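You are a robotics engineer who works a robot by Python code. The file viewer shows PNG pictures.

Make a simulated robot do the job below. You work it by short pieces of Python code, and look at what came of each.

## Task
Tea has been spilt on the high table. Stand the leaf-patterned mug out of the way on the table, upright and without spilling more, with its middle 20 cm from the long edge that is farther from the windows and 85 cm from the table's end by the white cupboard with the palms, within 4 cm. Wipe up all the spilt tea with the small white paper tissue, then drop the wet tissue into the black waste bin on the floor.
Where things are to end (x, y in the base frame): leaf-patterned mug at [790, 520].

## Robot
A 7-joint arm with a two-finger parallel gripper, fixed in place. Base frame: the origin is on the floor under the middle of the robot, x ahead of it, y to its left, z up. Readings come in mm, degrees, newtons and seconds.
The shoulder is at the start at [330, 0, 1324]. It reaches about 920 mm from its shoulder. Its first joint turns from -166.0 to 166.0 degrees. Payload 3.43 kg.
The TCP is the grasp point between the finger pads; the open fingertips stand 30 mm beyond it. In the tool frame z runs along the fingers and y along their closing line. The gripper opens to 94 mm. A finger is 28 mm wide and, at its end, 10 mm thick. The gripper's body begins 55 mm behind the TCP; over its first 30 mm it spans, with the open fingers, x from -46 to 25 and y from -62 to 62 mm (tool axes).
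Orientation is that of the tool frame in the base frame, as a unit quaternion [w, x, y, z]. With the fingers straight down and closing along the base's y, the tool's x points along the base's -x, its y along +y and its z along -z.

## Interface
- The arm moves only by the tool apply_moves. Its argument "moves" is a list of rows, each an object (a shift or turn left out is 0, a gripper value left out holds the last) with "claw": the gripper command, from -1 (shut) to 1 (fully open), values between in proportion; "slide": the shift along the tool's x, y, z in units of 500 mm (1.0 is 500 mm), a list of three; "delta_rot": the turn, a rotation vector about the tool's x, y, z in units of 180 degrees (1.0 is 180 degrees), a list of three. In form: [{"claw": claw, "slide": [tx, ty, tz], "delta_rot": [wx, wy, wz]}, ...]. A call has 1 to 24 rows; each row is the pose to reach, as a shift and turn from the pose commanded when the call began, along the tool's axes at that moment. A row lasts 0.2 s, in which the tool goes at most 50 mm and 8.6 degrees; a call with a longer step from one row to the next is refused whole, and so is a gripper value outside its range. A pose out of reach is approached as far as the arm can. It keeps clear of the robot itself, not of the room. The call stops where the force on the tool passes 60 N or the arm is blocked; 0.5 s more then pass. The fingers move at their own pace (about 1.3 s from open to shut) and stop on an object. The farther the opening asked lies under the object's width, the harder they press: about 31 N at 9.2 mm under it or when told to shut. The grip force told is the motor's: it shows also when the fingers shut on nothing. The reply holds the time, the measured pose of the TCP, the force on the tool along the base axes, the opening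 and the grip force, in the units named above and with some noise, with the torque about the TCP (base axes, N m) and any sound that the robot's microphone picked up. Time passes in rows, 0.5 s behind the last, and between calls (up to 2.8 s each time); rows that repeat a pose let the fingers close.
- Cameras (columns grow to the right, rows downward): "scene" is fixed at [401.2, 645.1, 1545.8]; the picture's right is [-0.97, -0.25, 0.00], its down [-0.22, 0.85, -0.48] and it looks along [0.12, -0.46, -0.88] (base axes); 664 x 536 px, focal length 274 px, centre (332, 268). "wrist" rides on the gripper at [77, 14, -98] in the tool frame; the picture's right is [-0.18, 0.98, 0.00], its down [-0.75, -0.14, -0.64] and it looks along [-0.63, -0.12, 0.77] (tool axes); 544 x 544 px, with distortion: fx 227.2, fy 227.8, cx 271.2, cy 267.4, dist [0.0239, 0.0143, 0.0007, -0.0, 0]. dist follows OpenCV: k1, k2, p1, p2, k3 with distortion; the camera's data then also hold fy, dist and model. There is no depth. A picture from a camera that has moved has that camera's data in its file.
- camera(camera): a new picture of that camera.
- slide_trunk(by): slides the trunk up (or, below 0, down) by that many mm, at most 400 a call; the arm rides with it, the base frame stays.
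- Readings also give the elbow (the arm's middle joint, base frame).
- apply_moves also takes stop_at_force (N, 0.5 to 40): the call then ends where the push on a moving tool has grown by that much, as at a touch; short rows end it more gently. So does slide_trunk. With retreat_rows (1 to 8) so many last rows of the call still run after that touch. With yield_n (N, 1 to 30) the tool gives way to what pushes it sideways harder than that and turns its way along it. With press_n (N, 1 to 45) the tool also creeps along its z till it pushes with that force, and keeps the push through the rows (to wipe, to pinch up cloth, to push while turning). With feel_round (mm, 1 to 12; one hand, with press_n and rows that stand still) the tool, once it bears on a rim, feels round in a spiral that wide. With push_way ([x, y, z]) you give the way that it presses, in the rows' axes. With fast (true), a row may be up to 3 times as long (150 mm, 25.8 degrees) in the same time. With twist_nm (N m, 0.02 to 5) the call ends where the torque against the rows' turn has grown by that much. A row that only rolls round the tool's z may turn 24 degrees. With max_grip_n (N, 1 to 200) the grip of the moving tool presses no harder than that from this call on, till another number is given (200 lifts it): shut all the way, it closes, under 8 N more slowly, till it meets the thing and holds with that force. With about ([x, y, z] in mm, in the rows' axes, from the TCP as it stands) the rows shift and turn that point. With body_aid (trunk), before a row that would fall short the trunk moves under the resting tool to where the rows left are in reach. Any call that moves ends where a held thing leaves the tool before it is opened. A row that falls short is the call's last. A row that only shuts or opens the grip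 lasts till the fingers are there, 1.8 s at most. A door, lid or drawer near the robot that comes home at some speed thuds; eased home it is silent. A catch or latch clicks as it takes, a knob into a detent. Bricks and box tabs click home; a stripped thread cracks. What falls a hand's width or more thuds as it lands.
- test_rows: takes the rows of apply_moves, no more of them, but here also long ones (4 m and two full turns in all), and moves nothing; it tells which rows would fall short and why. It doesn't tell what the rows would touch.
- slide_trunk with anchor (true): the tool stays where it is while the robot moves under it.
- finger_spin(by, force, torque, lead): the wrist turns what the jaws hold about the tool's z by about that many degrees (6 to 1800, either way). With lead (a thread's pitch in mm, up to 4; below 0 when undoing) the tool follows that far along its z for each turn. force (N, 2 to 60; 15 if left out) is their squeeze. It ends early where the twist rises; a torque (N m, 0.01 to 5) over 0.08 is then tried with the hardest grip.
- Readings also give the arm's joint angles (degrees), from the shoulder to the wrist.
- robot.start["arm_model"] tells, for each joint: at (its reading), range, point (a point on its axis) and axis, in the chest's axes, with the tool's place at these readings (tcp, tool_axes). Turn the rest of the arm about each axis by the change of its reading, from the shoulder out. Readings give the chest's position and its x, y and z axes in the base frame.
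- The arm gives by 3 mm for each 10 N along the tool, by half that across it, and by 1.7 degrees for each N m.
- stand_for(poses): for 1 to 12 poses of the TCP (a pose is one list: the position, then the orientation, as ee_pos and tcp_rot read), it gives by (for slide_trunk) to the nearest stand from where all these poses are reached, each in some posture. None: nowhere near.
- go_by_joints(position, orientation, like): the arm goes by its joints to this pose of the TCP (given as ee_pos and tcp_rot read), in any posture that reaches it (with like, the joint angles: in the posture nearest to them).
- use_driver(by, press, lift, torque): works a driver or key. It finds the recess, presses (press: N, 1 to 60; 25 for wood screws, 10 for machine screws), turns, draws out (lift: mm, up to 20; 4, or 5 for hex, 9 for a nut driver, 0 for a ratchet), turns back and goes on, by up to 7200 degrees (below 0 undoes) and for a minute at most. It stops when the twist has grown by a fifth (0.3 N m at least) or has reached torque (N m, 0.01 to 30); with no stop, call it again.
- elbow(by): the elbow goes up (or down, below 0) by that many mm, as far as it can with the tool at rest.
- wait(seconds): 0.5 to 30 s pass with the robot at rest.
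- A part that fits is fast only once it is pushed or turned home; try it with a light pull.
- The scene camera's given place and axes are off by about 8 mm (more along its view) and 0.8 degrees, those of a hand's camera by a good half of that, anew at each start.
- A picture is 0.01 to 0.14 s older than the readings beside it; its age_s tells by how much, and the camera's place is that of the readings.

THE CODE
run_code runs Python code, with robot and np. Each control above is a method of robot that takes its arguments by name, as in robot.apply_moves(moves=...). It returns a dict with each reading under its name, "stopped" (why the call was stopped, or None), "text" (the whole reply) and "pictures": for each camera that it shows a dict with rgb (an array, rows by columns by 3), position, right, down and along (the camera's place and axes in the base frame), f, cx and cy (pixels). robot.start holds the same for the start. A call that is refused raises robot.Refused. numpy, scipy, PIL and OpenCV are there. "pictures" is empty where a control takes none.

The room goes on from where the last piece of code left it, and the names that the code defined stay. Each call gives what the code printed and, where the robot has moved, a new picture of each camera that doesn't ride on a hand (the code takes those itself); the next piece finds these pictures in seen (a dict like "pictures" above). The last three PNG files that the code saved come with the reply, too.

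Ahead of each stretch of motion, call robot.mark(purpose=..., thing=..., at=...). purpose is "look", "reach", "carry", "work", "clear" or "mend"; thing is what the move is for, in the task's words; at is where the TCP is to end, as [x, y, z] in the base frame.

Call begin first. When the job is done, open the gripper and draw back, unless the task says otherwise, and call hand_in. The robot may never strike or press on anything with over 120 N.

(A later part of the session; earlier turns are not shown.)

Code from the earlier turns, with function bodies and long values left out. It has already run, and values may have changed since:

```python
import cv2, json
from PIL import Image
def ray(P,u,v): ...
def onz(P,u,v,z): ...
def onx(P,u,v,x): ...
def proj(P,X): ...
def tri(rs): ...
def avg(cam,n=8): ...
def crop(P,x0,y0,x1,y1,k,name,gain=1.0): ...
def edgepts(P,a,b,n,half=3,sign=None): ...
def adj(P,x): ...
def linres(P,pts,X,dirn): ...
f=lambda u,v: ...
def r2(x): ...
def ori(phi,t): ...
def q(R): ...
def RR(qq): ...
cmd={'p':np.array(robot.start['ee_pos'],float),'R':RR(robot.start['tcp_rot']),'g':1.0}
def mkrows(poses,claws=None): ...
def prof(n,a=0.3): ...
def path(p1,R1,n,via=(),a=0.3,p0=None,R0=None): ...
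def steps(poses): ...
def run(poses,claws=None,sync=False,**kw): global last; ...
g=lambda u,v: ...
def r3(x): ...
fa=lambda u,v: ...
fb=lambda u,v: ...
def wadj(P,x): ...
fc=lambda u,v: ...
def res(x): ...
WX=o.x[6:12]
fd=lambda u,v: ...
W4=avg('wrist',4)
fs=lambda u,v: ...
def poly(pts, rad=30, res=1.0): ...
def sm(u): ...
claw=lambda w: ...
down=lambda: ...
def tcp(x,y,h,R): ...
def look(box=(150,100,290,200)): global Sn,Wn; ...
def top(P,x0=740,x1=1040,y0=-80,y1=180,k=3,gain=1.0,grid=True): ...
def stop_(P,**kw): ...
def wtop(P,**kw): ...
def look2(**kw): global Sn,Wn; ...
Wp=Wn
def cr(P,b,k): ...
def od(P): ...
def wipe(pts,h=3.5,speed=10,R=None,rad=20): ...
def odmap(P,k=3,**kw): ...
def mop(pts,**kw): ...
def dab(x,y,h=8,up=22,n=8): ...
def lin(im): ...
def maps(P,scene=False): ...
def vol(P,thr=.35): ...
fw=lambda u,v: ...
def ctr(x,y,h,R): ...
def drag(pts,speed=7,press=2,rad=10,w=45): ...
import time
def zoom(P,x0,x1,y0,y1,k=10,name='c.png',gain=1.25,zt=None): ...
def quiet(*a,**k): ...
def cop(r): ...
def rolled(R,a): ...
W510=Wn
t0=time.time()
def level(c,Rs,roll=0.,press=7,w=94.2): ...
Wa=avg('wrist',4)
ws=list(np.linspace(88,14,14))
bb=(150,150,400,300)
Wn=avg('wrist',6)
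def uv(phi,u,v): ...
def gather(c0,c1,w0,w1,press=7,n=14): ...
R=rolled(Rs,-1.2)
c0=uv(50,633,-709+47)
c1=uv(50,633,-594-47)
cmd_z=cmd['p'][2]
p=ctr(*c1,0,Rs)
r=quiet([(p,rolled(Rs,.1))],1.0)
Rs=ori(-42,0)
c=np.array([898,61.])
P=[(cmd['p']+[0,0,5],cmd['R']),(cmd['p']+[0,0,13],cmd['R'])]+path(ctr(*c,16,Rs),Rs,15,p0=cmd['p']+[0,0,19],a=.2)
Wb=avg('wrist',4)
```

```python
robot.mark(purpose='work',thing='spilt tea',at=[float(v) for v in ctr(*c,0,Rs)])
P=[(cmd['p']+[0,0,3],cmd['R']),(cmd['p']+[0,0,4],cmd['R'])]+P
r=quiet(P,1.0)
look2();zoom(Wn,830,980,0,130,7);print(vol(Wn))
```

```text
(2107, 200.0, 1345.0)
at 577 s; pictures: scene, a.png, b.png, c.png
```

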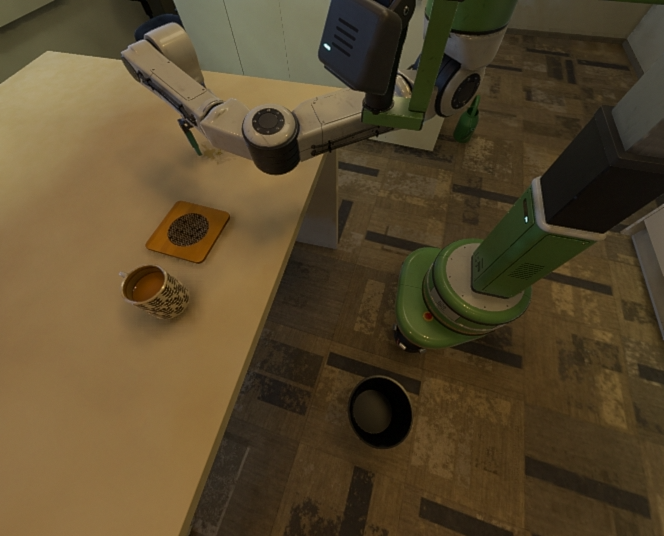

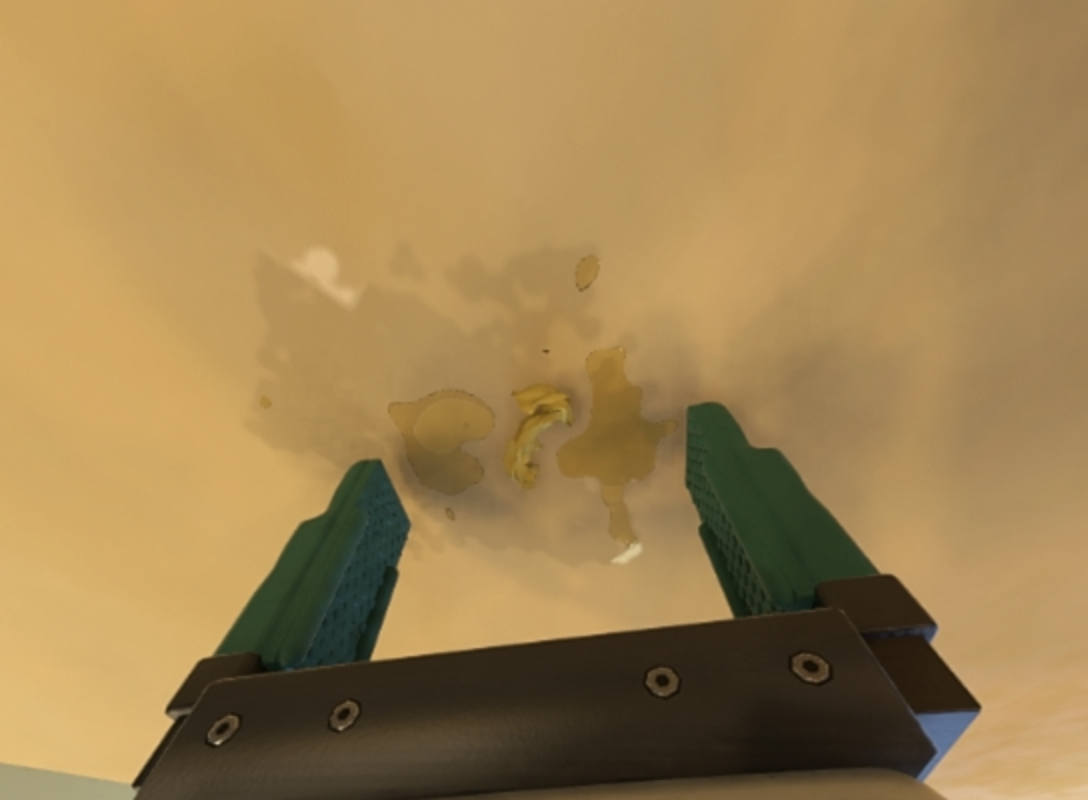

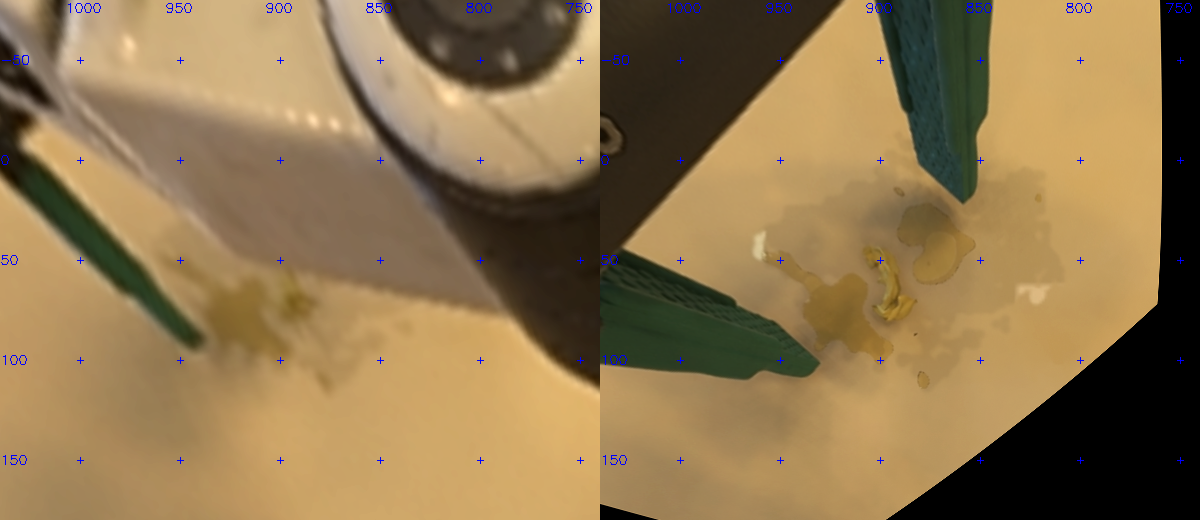

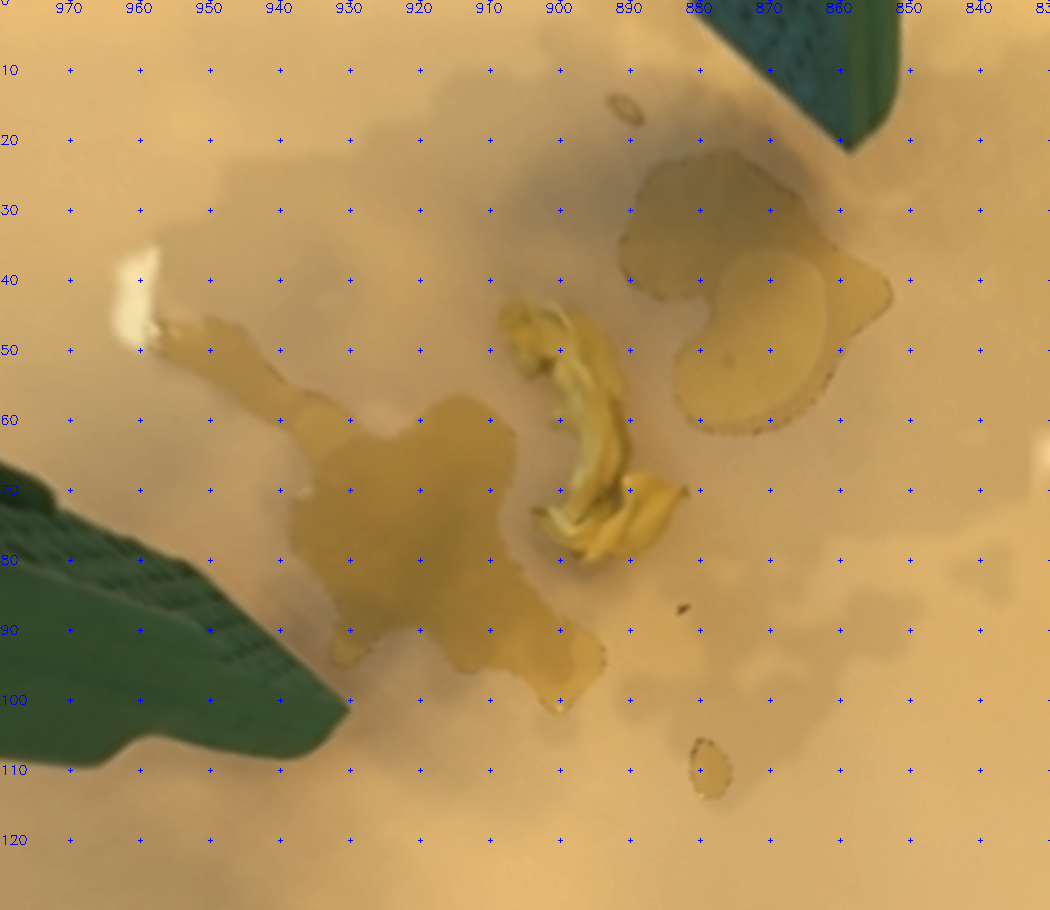

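```python
def land(c,Rs,w=94.2,roll=.1):
    R=rolled(Rs,roll)
    quiet(path(ctr(*c,4,R),R,4)+[(ctr(*c,h,R),R) for h in (1.5,0)],claw(w))
    return level(c,Rs,roll,w=w)
def lift_to(c,Rs,h=16,w=94.2):
    ang=np.degrees((cmd['R'].inv()*Rs).magnitude());n=max(4,int(ang/6.2)+1)
    P=[(cmd['p']+[0,0,dz],cmd['R']) for dz in (3,4,6,13)]+path(ctr(*c,h,Rs),Rs,n,p0=cmd['p']+[0,0,19],a=.2)
    t=robot.test_rows(moves=mkrows(P))['text'];assert 'every row' in t,t
    robot.mark(purpose='work',thing='spilt tea',at=[float(v) for v in ctr(*c,0,Rs)])
    quiet(P,claw(w))
Rs=ori(-50,0);c=np.array([897.,61.5])
land(c,Rs)
gather(c,np.array([897.,62]),94.2,20,n=18)
c=np.array([893.,60]);Rs=ori(-5,0)
lift_to(c,Rs)
look2();zoom(Wn,830,980,0,130,7);print(vol(Wn))
```

```text
level 0.1 30.0 [ 0.56 -1.76 -8.3 ] [898.9, 59.5, 1009.9]
level -0.11 30.7 [ 0.95 -3.   -7.1 ] [898.9, 59.5, 1009.9]
level -0.33 -6.1 [ 0.38 -0.47 -7.7 ] [899.0, 59.6, 1009.9]
gathered (np.float64(-8.027148846436369), array([ 1.16,  0.18, -7.2 ])) 19.6 [899.0, 59.7, 1010.5]
(1229, 95.0, 712.0)
at 595 s; pictures: scene, a.png, b.png, c.png
```

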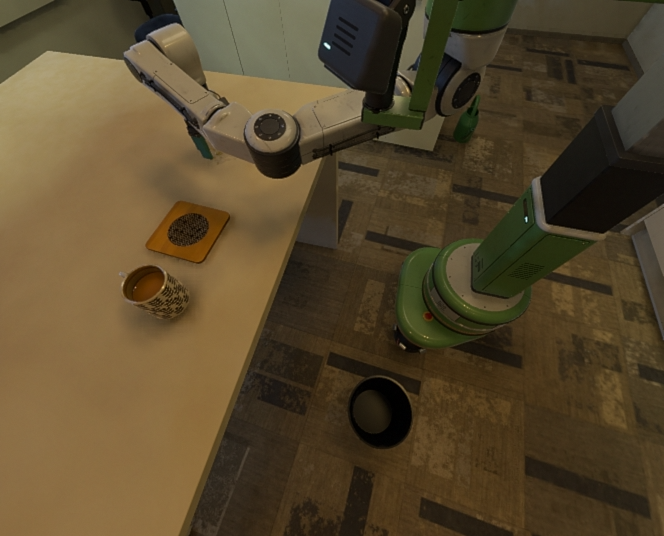

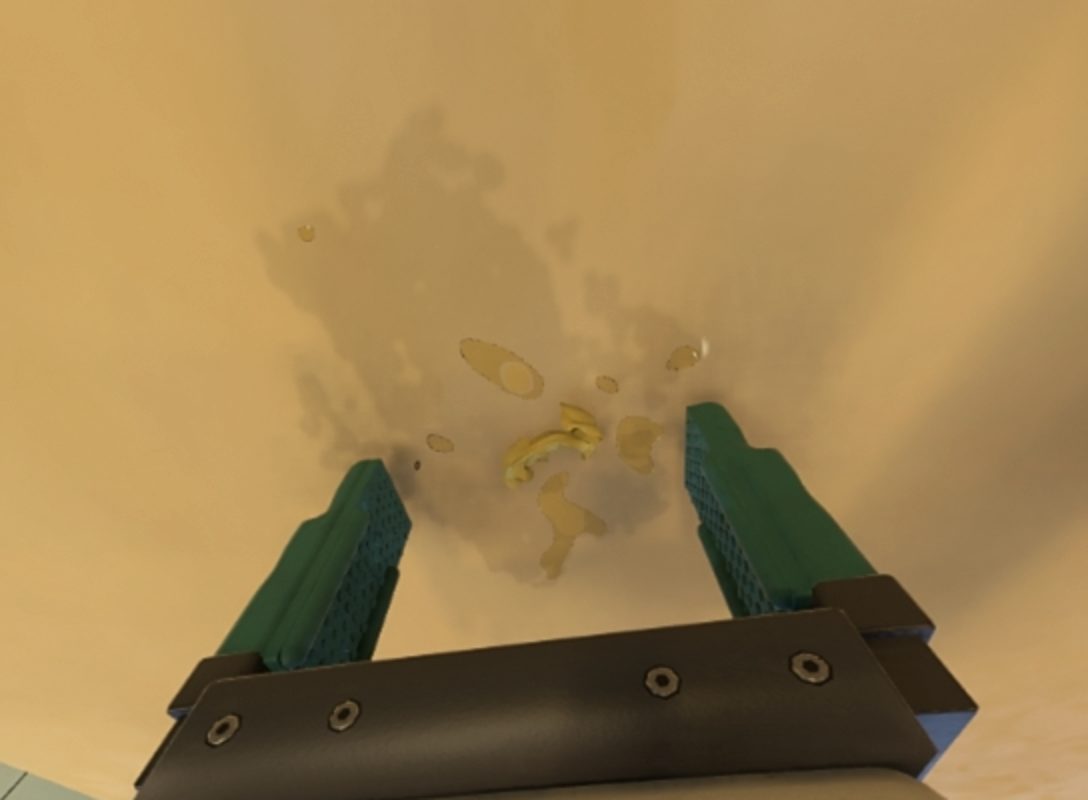

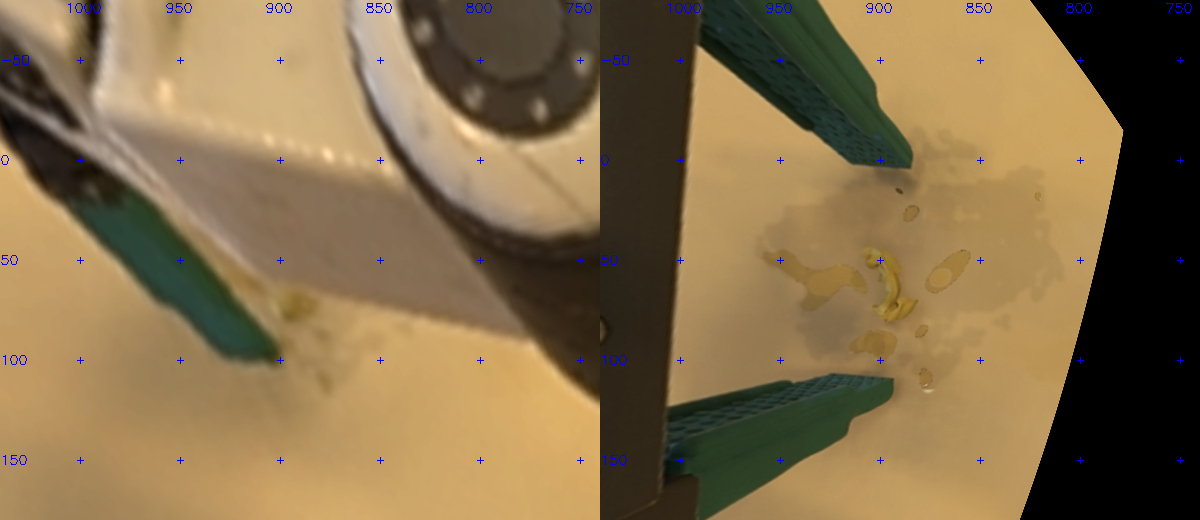

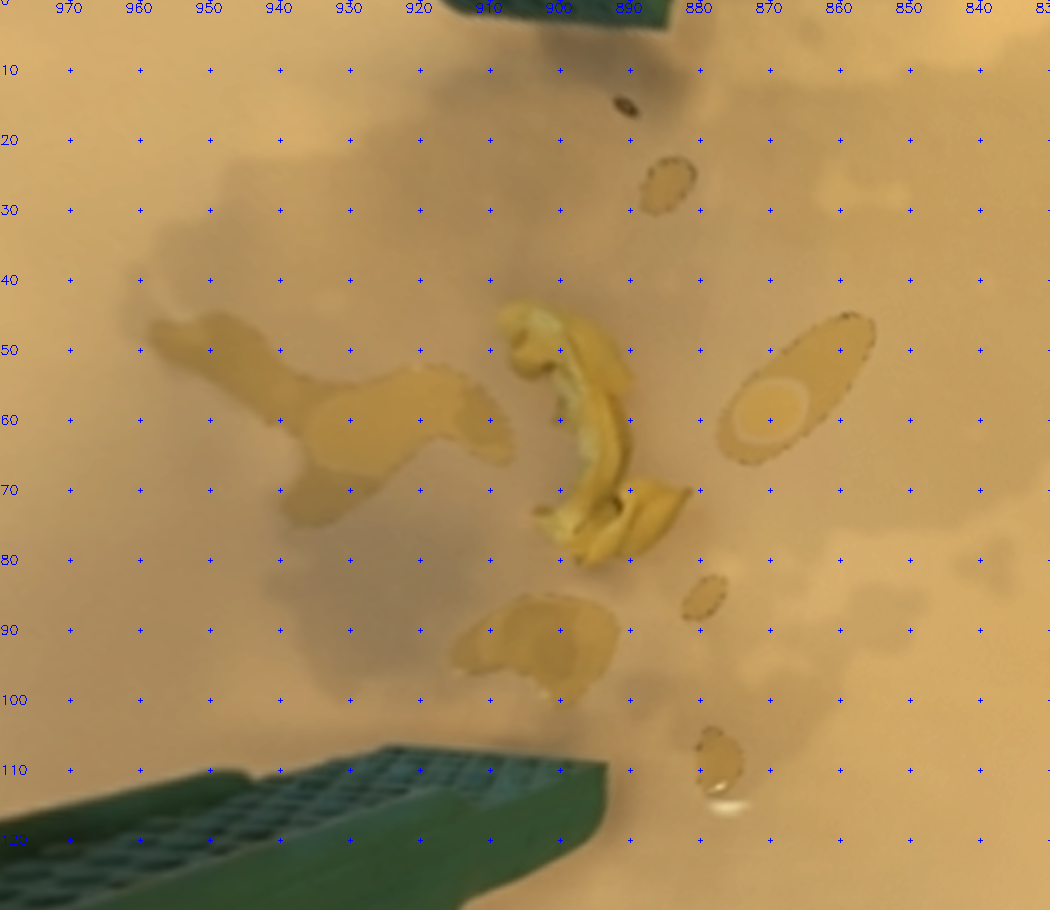

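```python
Rs=ori(-10,0);c=np.array([897.5,61.])
land(c,Rs,roll=-.2)
gather(c,np.array([897.5,62]),94.2,30,n=13)
Rs=ori(88,0);c0=np.array([961-47.,58]);c1=np.array([852+47.,58])
lift_to(c0,Rs)
look2();zoom(Wn,830,980,0,130,7);print(vol(Wn))
```

```text
level -0.2 10.4 [-1.31  0.53 -8.  ] [899.6, 58.1, 1010.3]
gathered (np.float64(16.1950354975845), array([ 1.76,  0.02, -8.59])) 29.9 [899.9, 59.9, 1010.3]
(887, 45.0, 445.0)
at 608 s; pictures: scene, a.png, b.png, c.png
```

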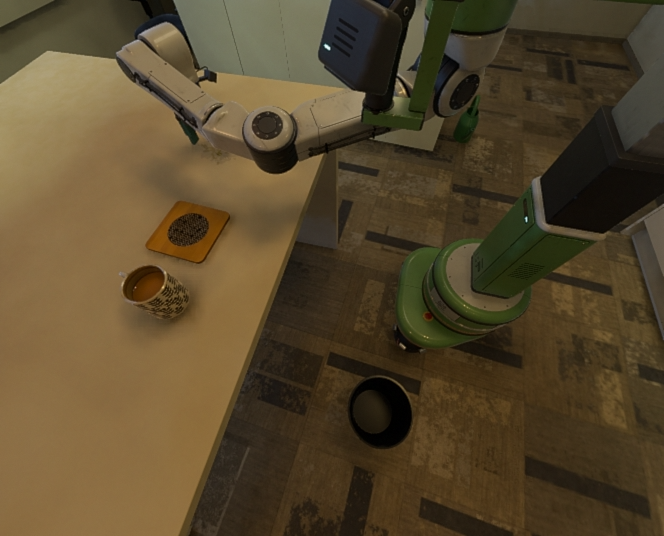

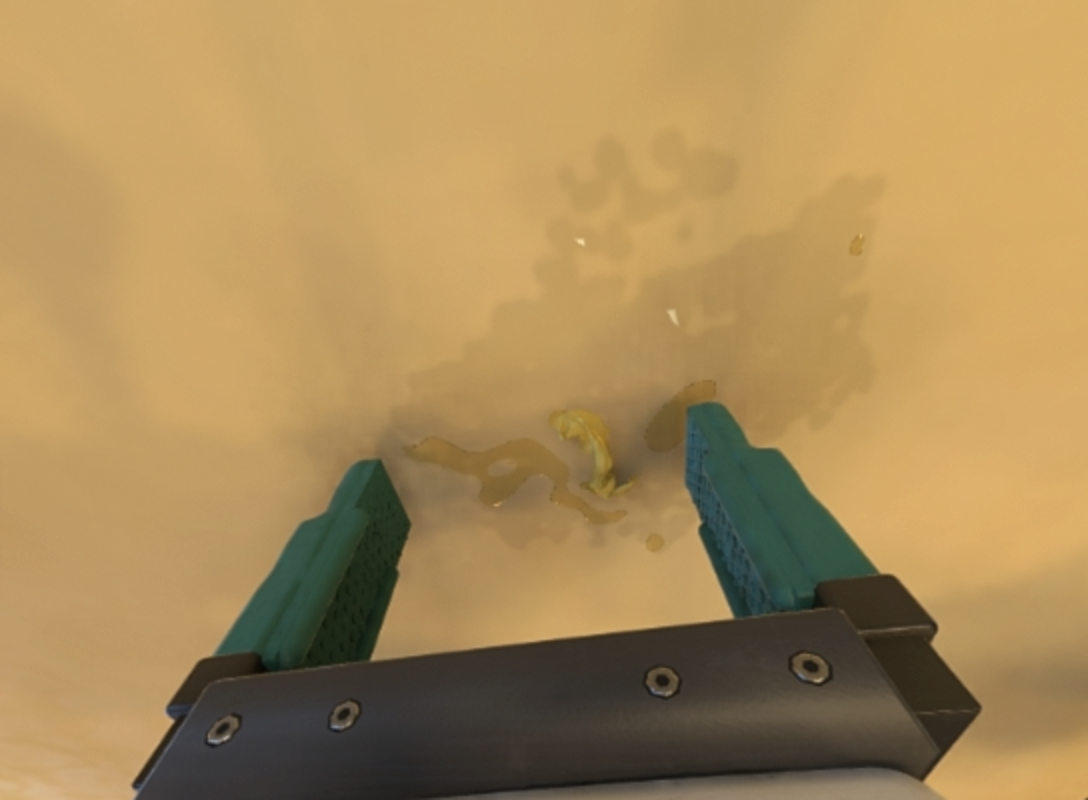

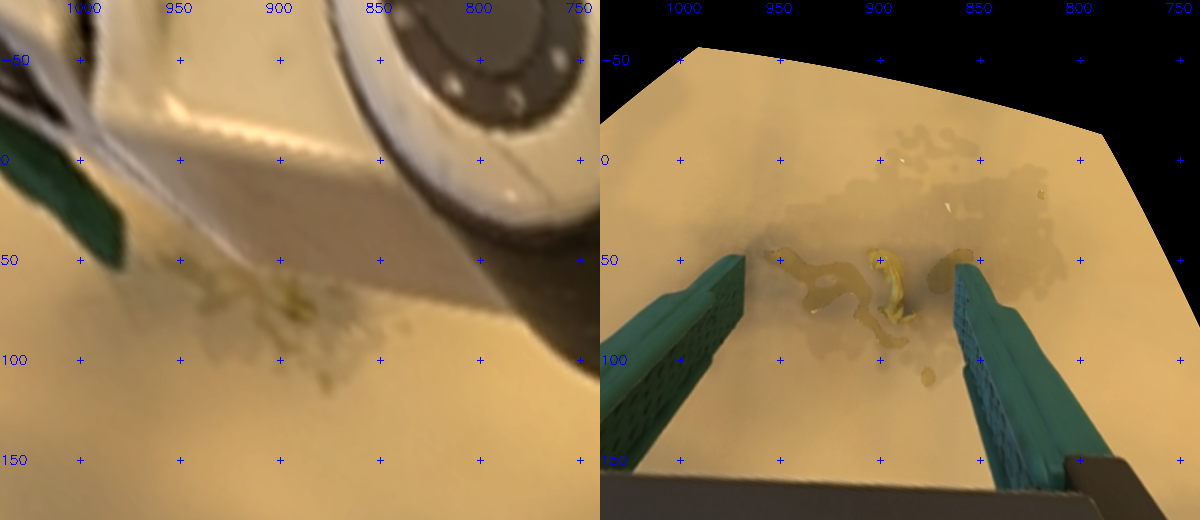

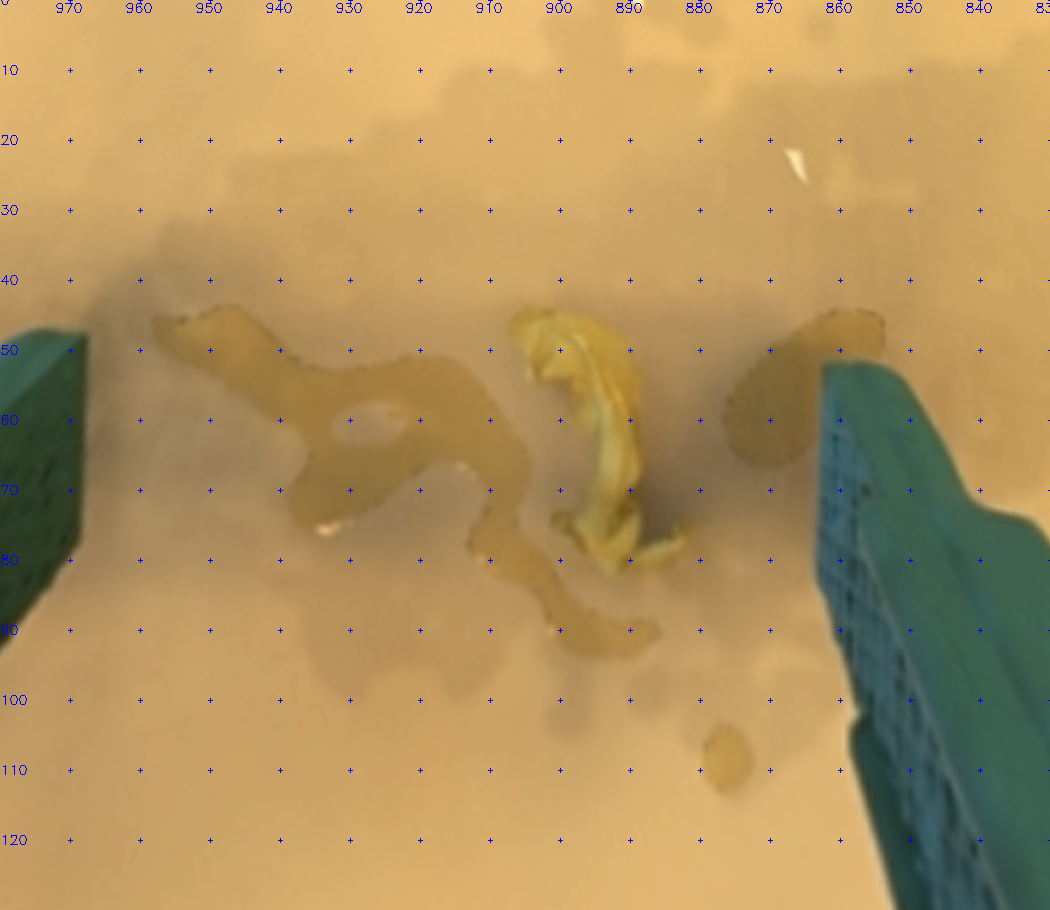

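```python
R=rolled(Rs,-1.2)
r=quiet(path(ctr(*c0,5,R),R,4)+[(ctr(*c0,h,R),R) for h in (2,.5)],1.0)
r=quiet([(cmd['p'].copy(),R)]*2,1.0,press_n=5);cmd['p'][2]=r['ee_pos'][2];print(cop(r))
gather(c0,c1,94.2,94.2,press=5,n=6)
p=ctr(*c1,0,Rs);p[2]=cmd['p'][2]-1;r=quiet([(p,rolled(Rs,.2))],1.0)
level(c1,Rs,.2)
c=np.array([895.,60])
gather(c1,c,94.2,20,n=16)
r=quiet([(ctr(*c,h,Rs),Rs) for h in (1,2.5,3)],claw(20))
last=robot.wait(seconds=5)
Wa=avg('wrist',4);crop(Wa,170,150,370,300,5,'c.png',1.2)
r=quiet([(cmd['p'].copy(),Rs)],claw(2.6));print(r['grip_width'],r['finger_force'])
last=robot.wait(seconds=5)
r=quiet(path(ctr(895,95,36,Rs),Rs,9,via=[ctr(*c,40,Rs),ctr(*c,40,Rs)]),claw(2.6));print(r['grip_width'],r['finger_force'])
look2();print(vol(Wn))
```

```text
(np.float64(-52.8180574505499), array([ 0.32,  2.8 , -4.94]))
gathered (np.float64(-51.92887103887696), array([-0.49, -2.94, -3.84])) 94.2 [903.4, 55.8, 1011.4]
level 0.2 0.3 [-1.07 -2.25 -8.3 ] [900.6, 55.0, 1010.6]
gathered (np.float64(1.4280168687246633), array([ 0.01,  0.01, -7.3 ])) 19.5 [897.1, 57.0, 1010.3]
3.7 4.5
3.6 5.1
(1606, 184.0, 1458.0)
at 633 s; pictures: scene, c.png, a.png, b.png
```

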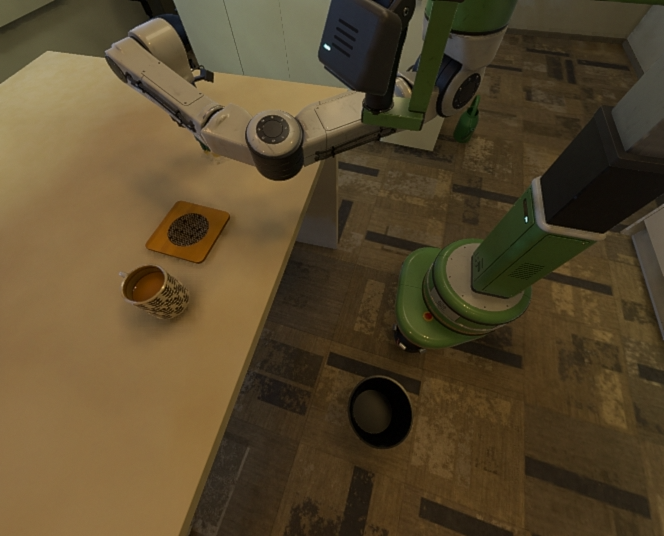

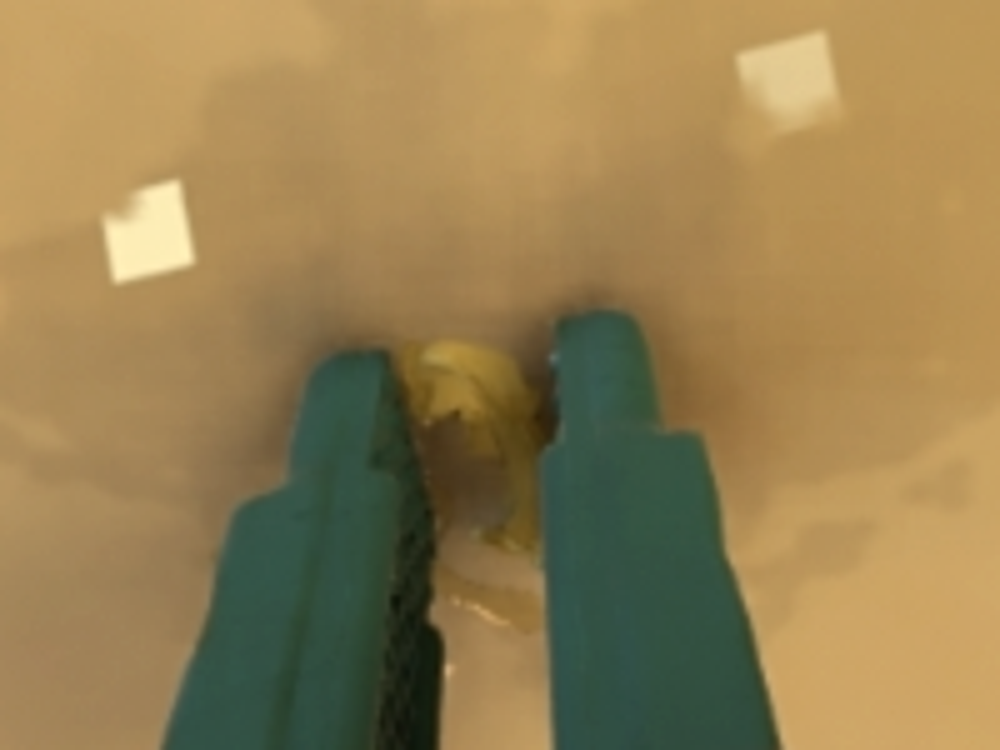

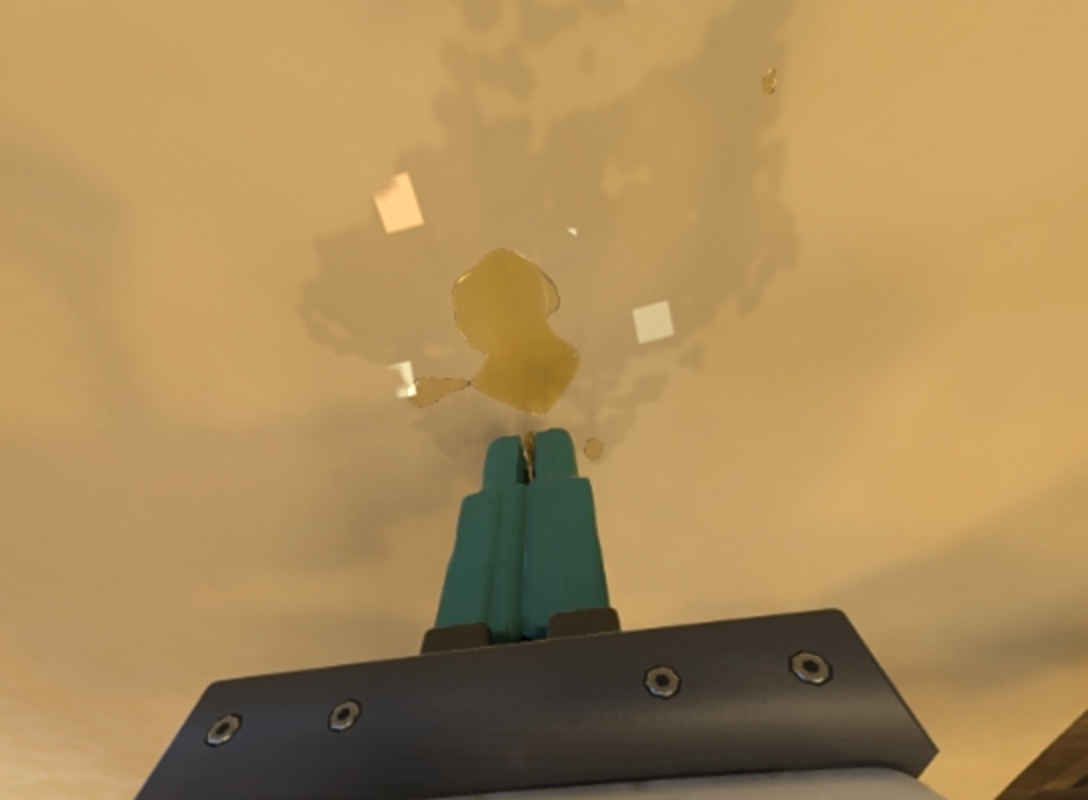

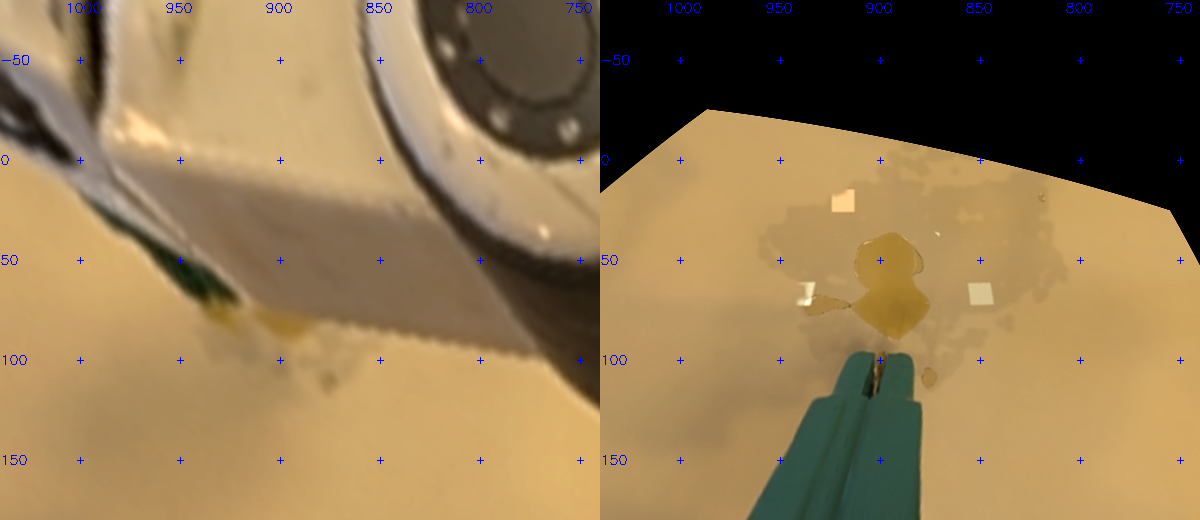

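```python
W633=avg('wrist',8)
def maps2(P,bgpts):
    im=top(wadj(P,WX),k=1,grid=False).astype(float);L=lin(cv2.GaussianBlur(im,(0,0),.7))
    bg=np.mean([L[y+80-3:y+80+3,1040-x-3:1040-x+3].mean((0,1)) for x,y in bgpts],0)
    return -np.log(L/bg)
A=maps2(W633,[(860,50),(930,45),(895,25)])
print('now along y');print(np.array([A[y+80,1040-894] for y in range(32,94,3)]).T)
A4=maps2(W4,[(845,-8),(800,30)])
print('orig along y');print(np.array([A4[y+80,1040-848] for y in range(0,66,3)]).T)
A5=maps2(W510,[(925,40),(850,30)])
print('t510');print(np.array([A5[y+80,1040-922] for y in range(46,88,3)]).T);print(A5[45+80,1040-890],A5[60+80,1040-855])
A6=maps2(Wp,[(800,80),(930,0)])
print('t63');print(np.array([A6[y+80,1040-845] for y in range(10,88,4)]).T)
crop(W633,190,110,320,240,8,'c.png',1.2)
```

```text
now along y
[[ 0.01  0.03  0.19  0.2   0.18  0.18  0.19  0.18  0.17  0.17  0.19  0.23
   0.3   0.37  0.44  0.43  0.4   0.36  0.25  0.15  0.3 ]
 [ 0.01  0.04  0.32  0.33  0.32  0.31  0.31  0.31  0.3   0.3   0.34  0.39
   0.45  0.54  0.59  0.6   0.56  0.53  0.4   0.23  0.33]
 [-0.01  0.06  1.06  1.18  1.19  1.18  1.14  1.14  1.14  1.21  1.3   1.41
   1.49  1.59  1.64  1.65  1.62  1.57  1.34  0.57  0.28]]
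orig along y
[[-0.07 -0.06 -0.05  0.04  0.34  0.54  0.55  0.56  0.56  0.56  0.56  0.56
   0.56  0.57  0.58  0.57  0.56  0.56  0.56  0.53  0.53  0.52]
 [-0.06 -0.06 -0.04  0.05  0.52  0.95  1.    1.02  1.02  1.03  1.04  1.04
   1.02  1.01  1.02  1.03  1.01  0.98  0.97  0.96  0.94  0.95]
 [-0.03 -0.05 -0.04  0.09  1.36  4.34  6.69  6.82  6.81  6.81  6.51  6.52
   6.83  6.83  6.52  6.83  6.82  5.86  5.85  6.09  6.3   5.61]]
t510
[[0.19 0.19 0.29 0.34 0.33 0.22 0.27 0.3  0.29 0.32 0.38 0.37 0.34 0.31]
 [0.16 0.16 0.31 0.46 0.46 0.33 0.4  0.44 0.42 0.45 0.53 0.5  0.47 0.43]
 [0.03 0.04 0.43 1.12 1.15 1.05 1.17 1.17 1.19 1.19 1.25 1.22 1.18 1.04]]
[0.1  0.17 0.5 ] [0.13 0.2  0.64]
t63
[[-0.01  0.01  0.09  0.26  0.26  0.24  0.26  0.28  0.29  0.27  0.23  0.19
   0.22  0.3   0.34  0.35  0.36  0.38  0.3   0.2 ]
 [ 0.01  0.02  0.12  0.4   0.42  0.4   0.42  0.45  0.45  0.43  0.38  0.32
   0.36  0.43  0.46  0.48  0.51  0.52  0.37  0.24]
 [ 0.35  0.35  0.61  1.55  1.6   1.58  1.63  1.63  1.58  1.55  1.42  1.3
   1.28  1.39  1.31  1.33  1.38  1.42  0.85  0.52]]
at 633 s; pictures: c.png
```

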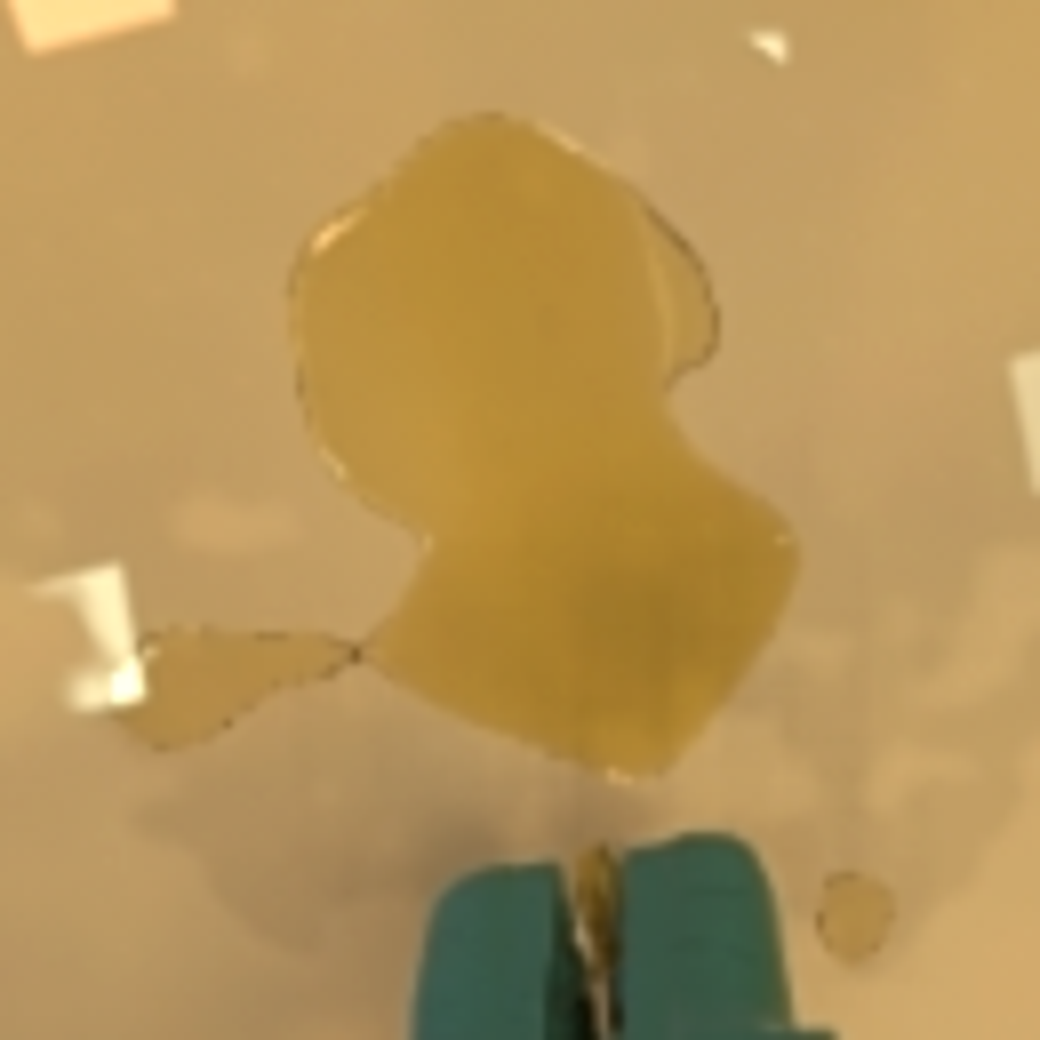

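```python
park=np.array([836.,42])
robot.mark(purpose='mend',thing='small white paper tissue',at=[float(v) for v in ctr(*park,4,Rs)])
r=quiet(path(ctr(*park,4,Rs),Rs,9,via=[ctr(*park,34,Rs)]),claw(2.6))
r=quiet([(cmd['p'].copy(),Rs)],claw(40))
Rs=ori(0,0);c=np.array([894.,65])
lift_to(c,Rs,w=66)
Wn=avg('wrist',6);zoom(Wn,810,960,0,130,7,name='b.png')
land(c,Rs,w=66,roll=-.25)
gather(c,np.array([894.,70]),66,8,n=16)
Rs=ori(88,0);c=np.array([905.,72])
P=[(cmd['p']+[0,0,dz],cmd['R']) for dz in (3,8,14)]+path(ctr(*c,16,Rs),Rs,15,p0=cmd['p']+[0,0,19],a=.2)
robot.mark(purpose='work',thing='spilt tea',at=[float(v) for v in ctr(*c,0,Rs)])
quiet(P,[claw(8)]*3+[claw(76)]*15)
Wn=avg('wrist',6);zoom(Wn,810,960,0,130,7);crop(Wn,0,0,544,400,2,'a.png',1.1);print(vol(Wn))
```

```text
level -0.25 3.6 [ 1.63 -0.59 -7.49] [895.3, 62.6, 1009.2]
gathered (np.float64(5.99240921581738), array([-0.7 , -1.83, -7.49])) 11.5 [896.3, 66.8, 1009.9]
(1734, 138.0, 1516.0)
at 651 s; pictures: scene, b.png, c.png, a.png
```

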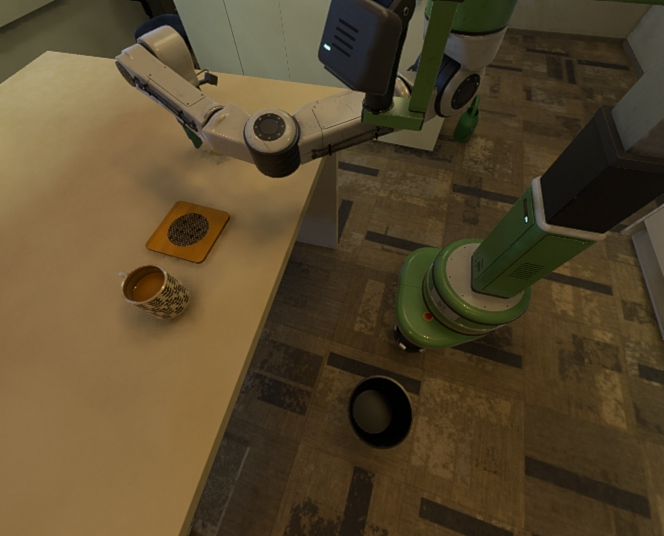

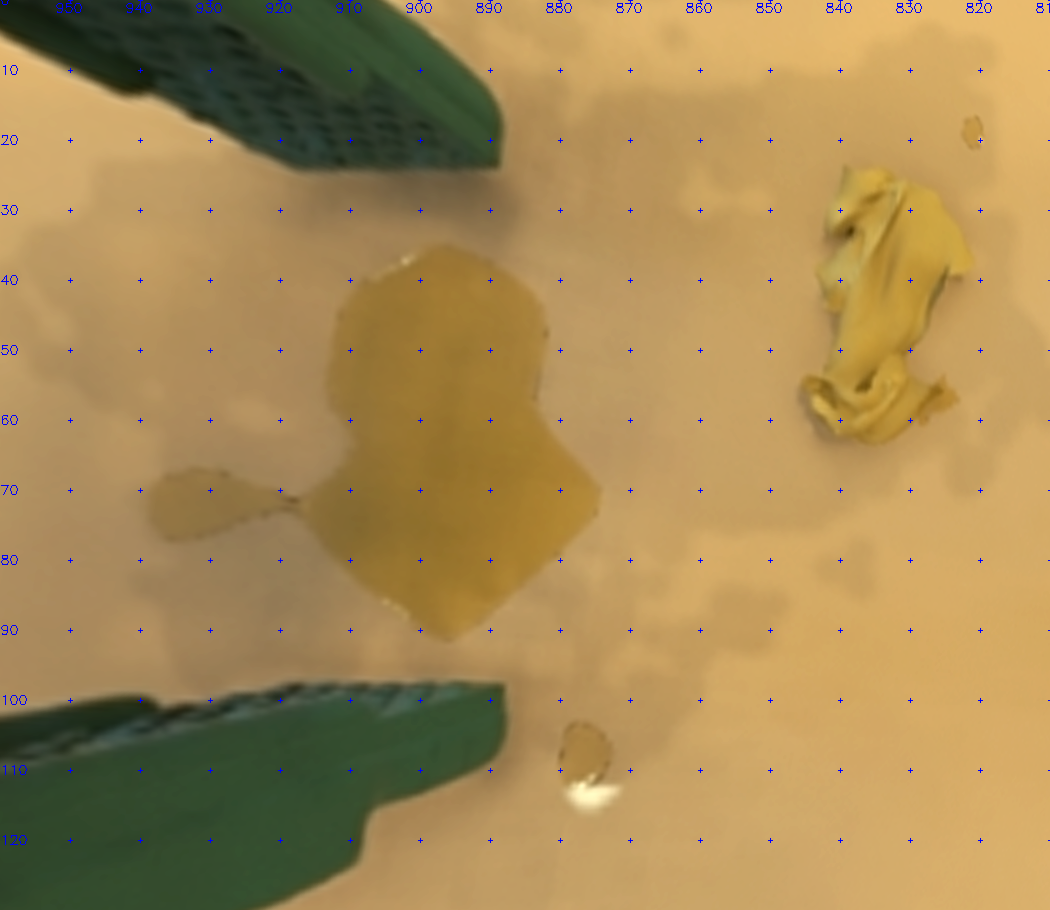

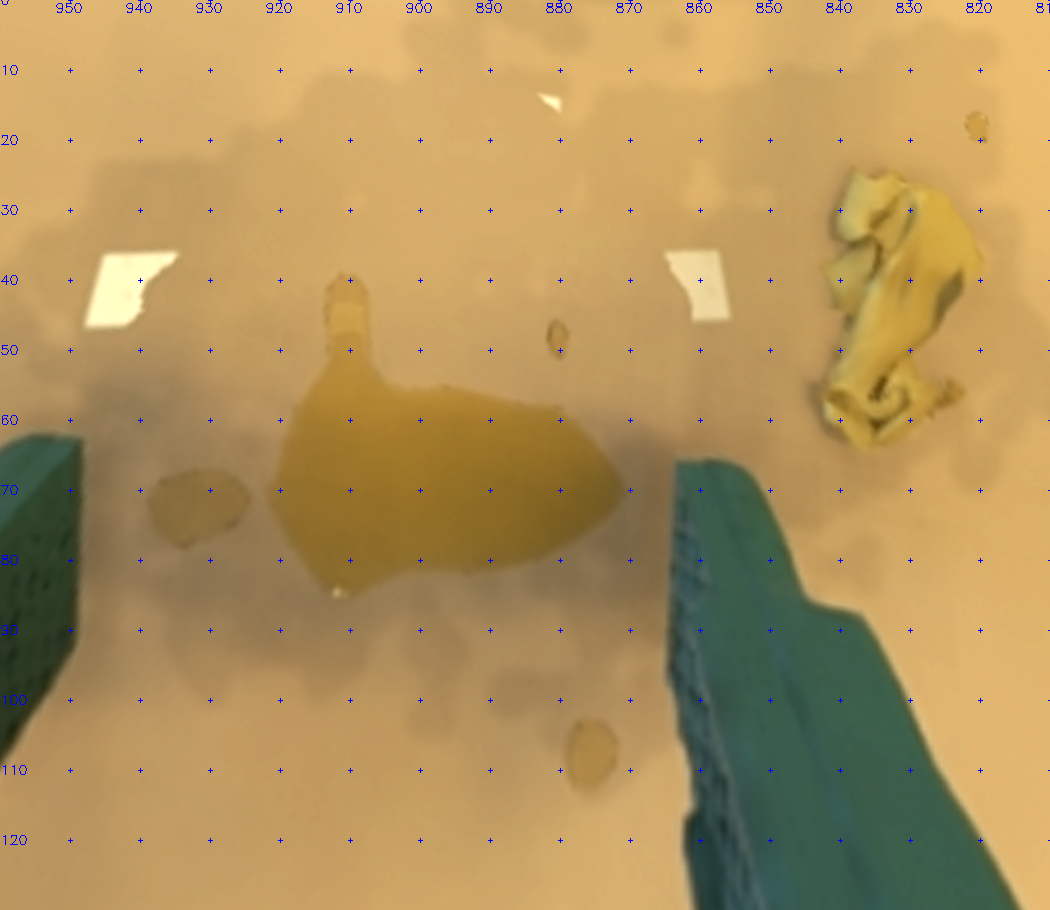

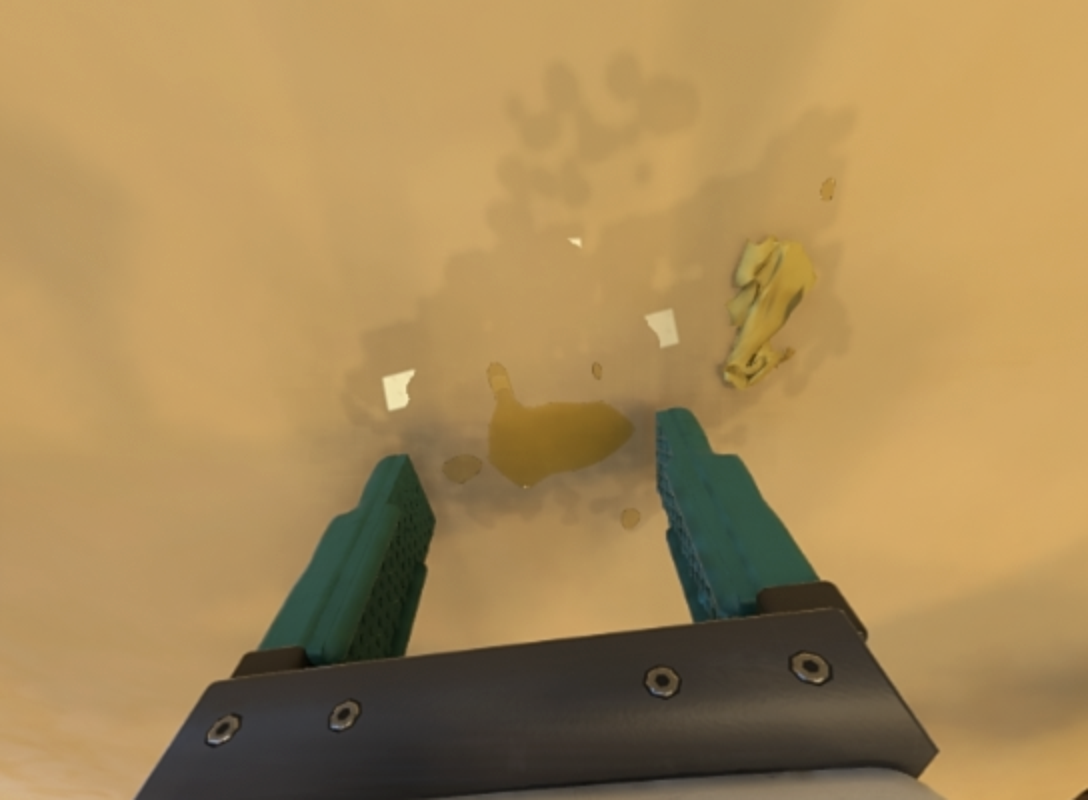

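```python
W651=Wn
c=np.array([904.,71])
land(c,Rs,w=76,roll=.2)
gather(c,np.array([902.,71]),76,12,n=16)
r=quiet([(cmd['p'].copy(),cmd['R'])],claw(4),press_n=7);cmd['p'][2]=r['ee_pos'][2];print(r['grip_width'])
robot.mark(purpose='reach',thing='small white paper tissue',at=[float(v) for v in ctr(832,38,1,Rs)])
P=[(cmd['p']+[0,0,dz],cmd['R']) for dz in (3,8,14)]+path(ctr(832,38,22,Rs),Rs,7,p0=cmd['p']+[0,0,19],a=.3)
quiet(P,[claw(4)]*3+[claw(38)]*7)
Wn=avg('wrist',8);W660=Wn;zoom(Wn,810,960,0,130,7);crop(Wn,0,0,544,400,2,'a.png',1.1)
def pool(P,x0=865,x1=945):
    im,aG,aB,ok=maps(P);box=np.zeros_like(ok);box[80+25:80+100,1040-x1:1040-x0]=True
    m=ok&box&(aB>.35);ring=cv2.dilate(m.astype(np.uint8),np.ones((15,15)))>0;ring&=~(cv2.dilate(m.astype(np.uint8),np.ones((5,5)))>0)&ok
    b0=np.median(aB[ring]);g0=np.median(aG[ring])
    return dict(area=int(m.sum()),sumB=round(float((aB[m]-b0).sum())),sumG=round(float((aG[m]-g0).sum())),peakB=round(float(np.percentile(aB[m]-b0,95)),2),peakG=round(float(np.percentile(aG[m]-g0,90)),3))
for P_ in (W633,W651,W660): print(pool(P_))
```

```text
level 0.2 18.9 [-0.08 -2.49 -7.9 ] [905.1, 68.8, 1011.3]
gathered (np.float64(4.5266080926861205), array([-1.47, -1.76, -7.5 ])) 11.3 [903.2, 69.0, 1008.5]
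3.1
{'area': 1549, 'sumB': 1512, 'sumG': 206, 'peakB': 1.28, 'peakG': 0.167}
{'area': 1195, 'sumB': 1181, 'sumG': 130, 'peakB': 1.22, 'peakG': 0.151}
{'area': 502, 'sumB': 493, 'sumG': 50, 'peakB': 1.15, 'peakG': 0.128}
at 660 s; pictures: scene, c.png, a.png
```

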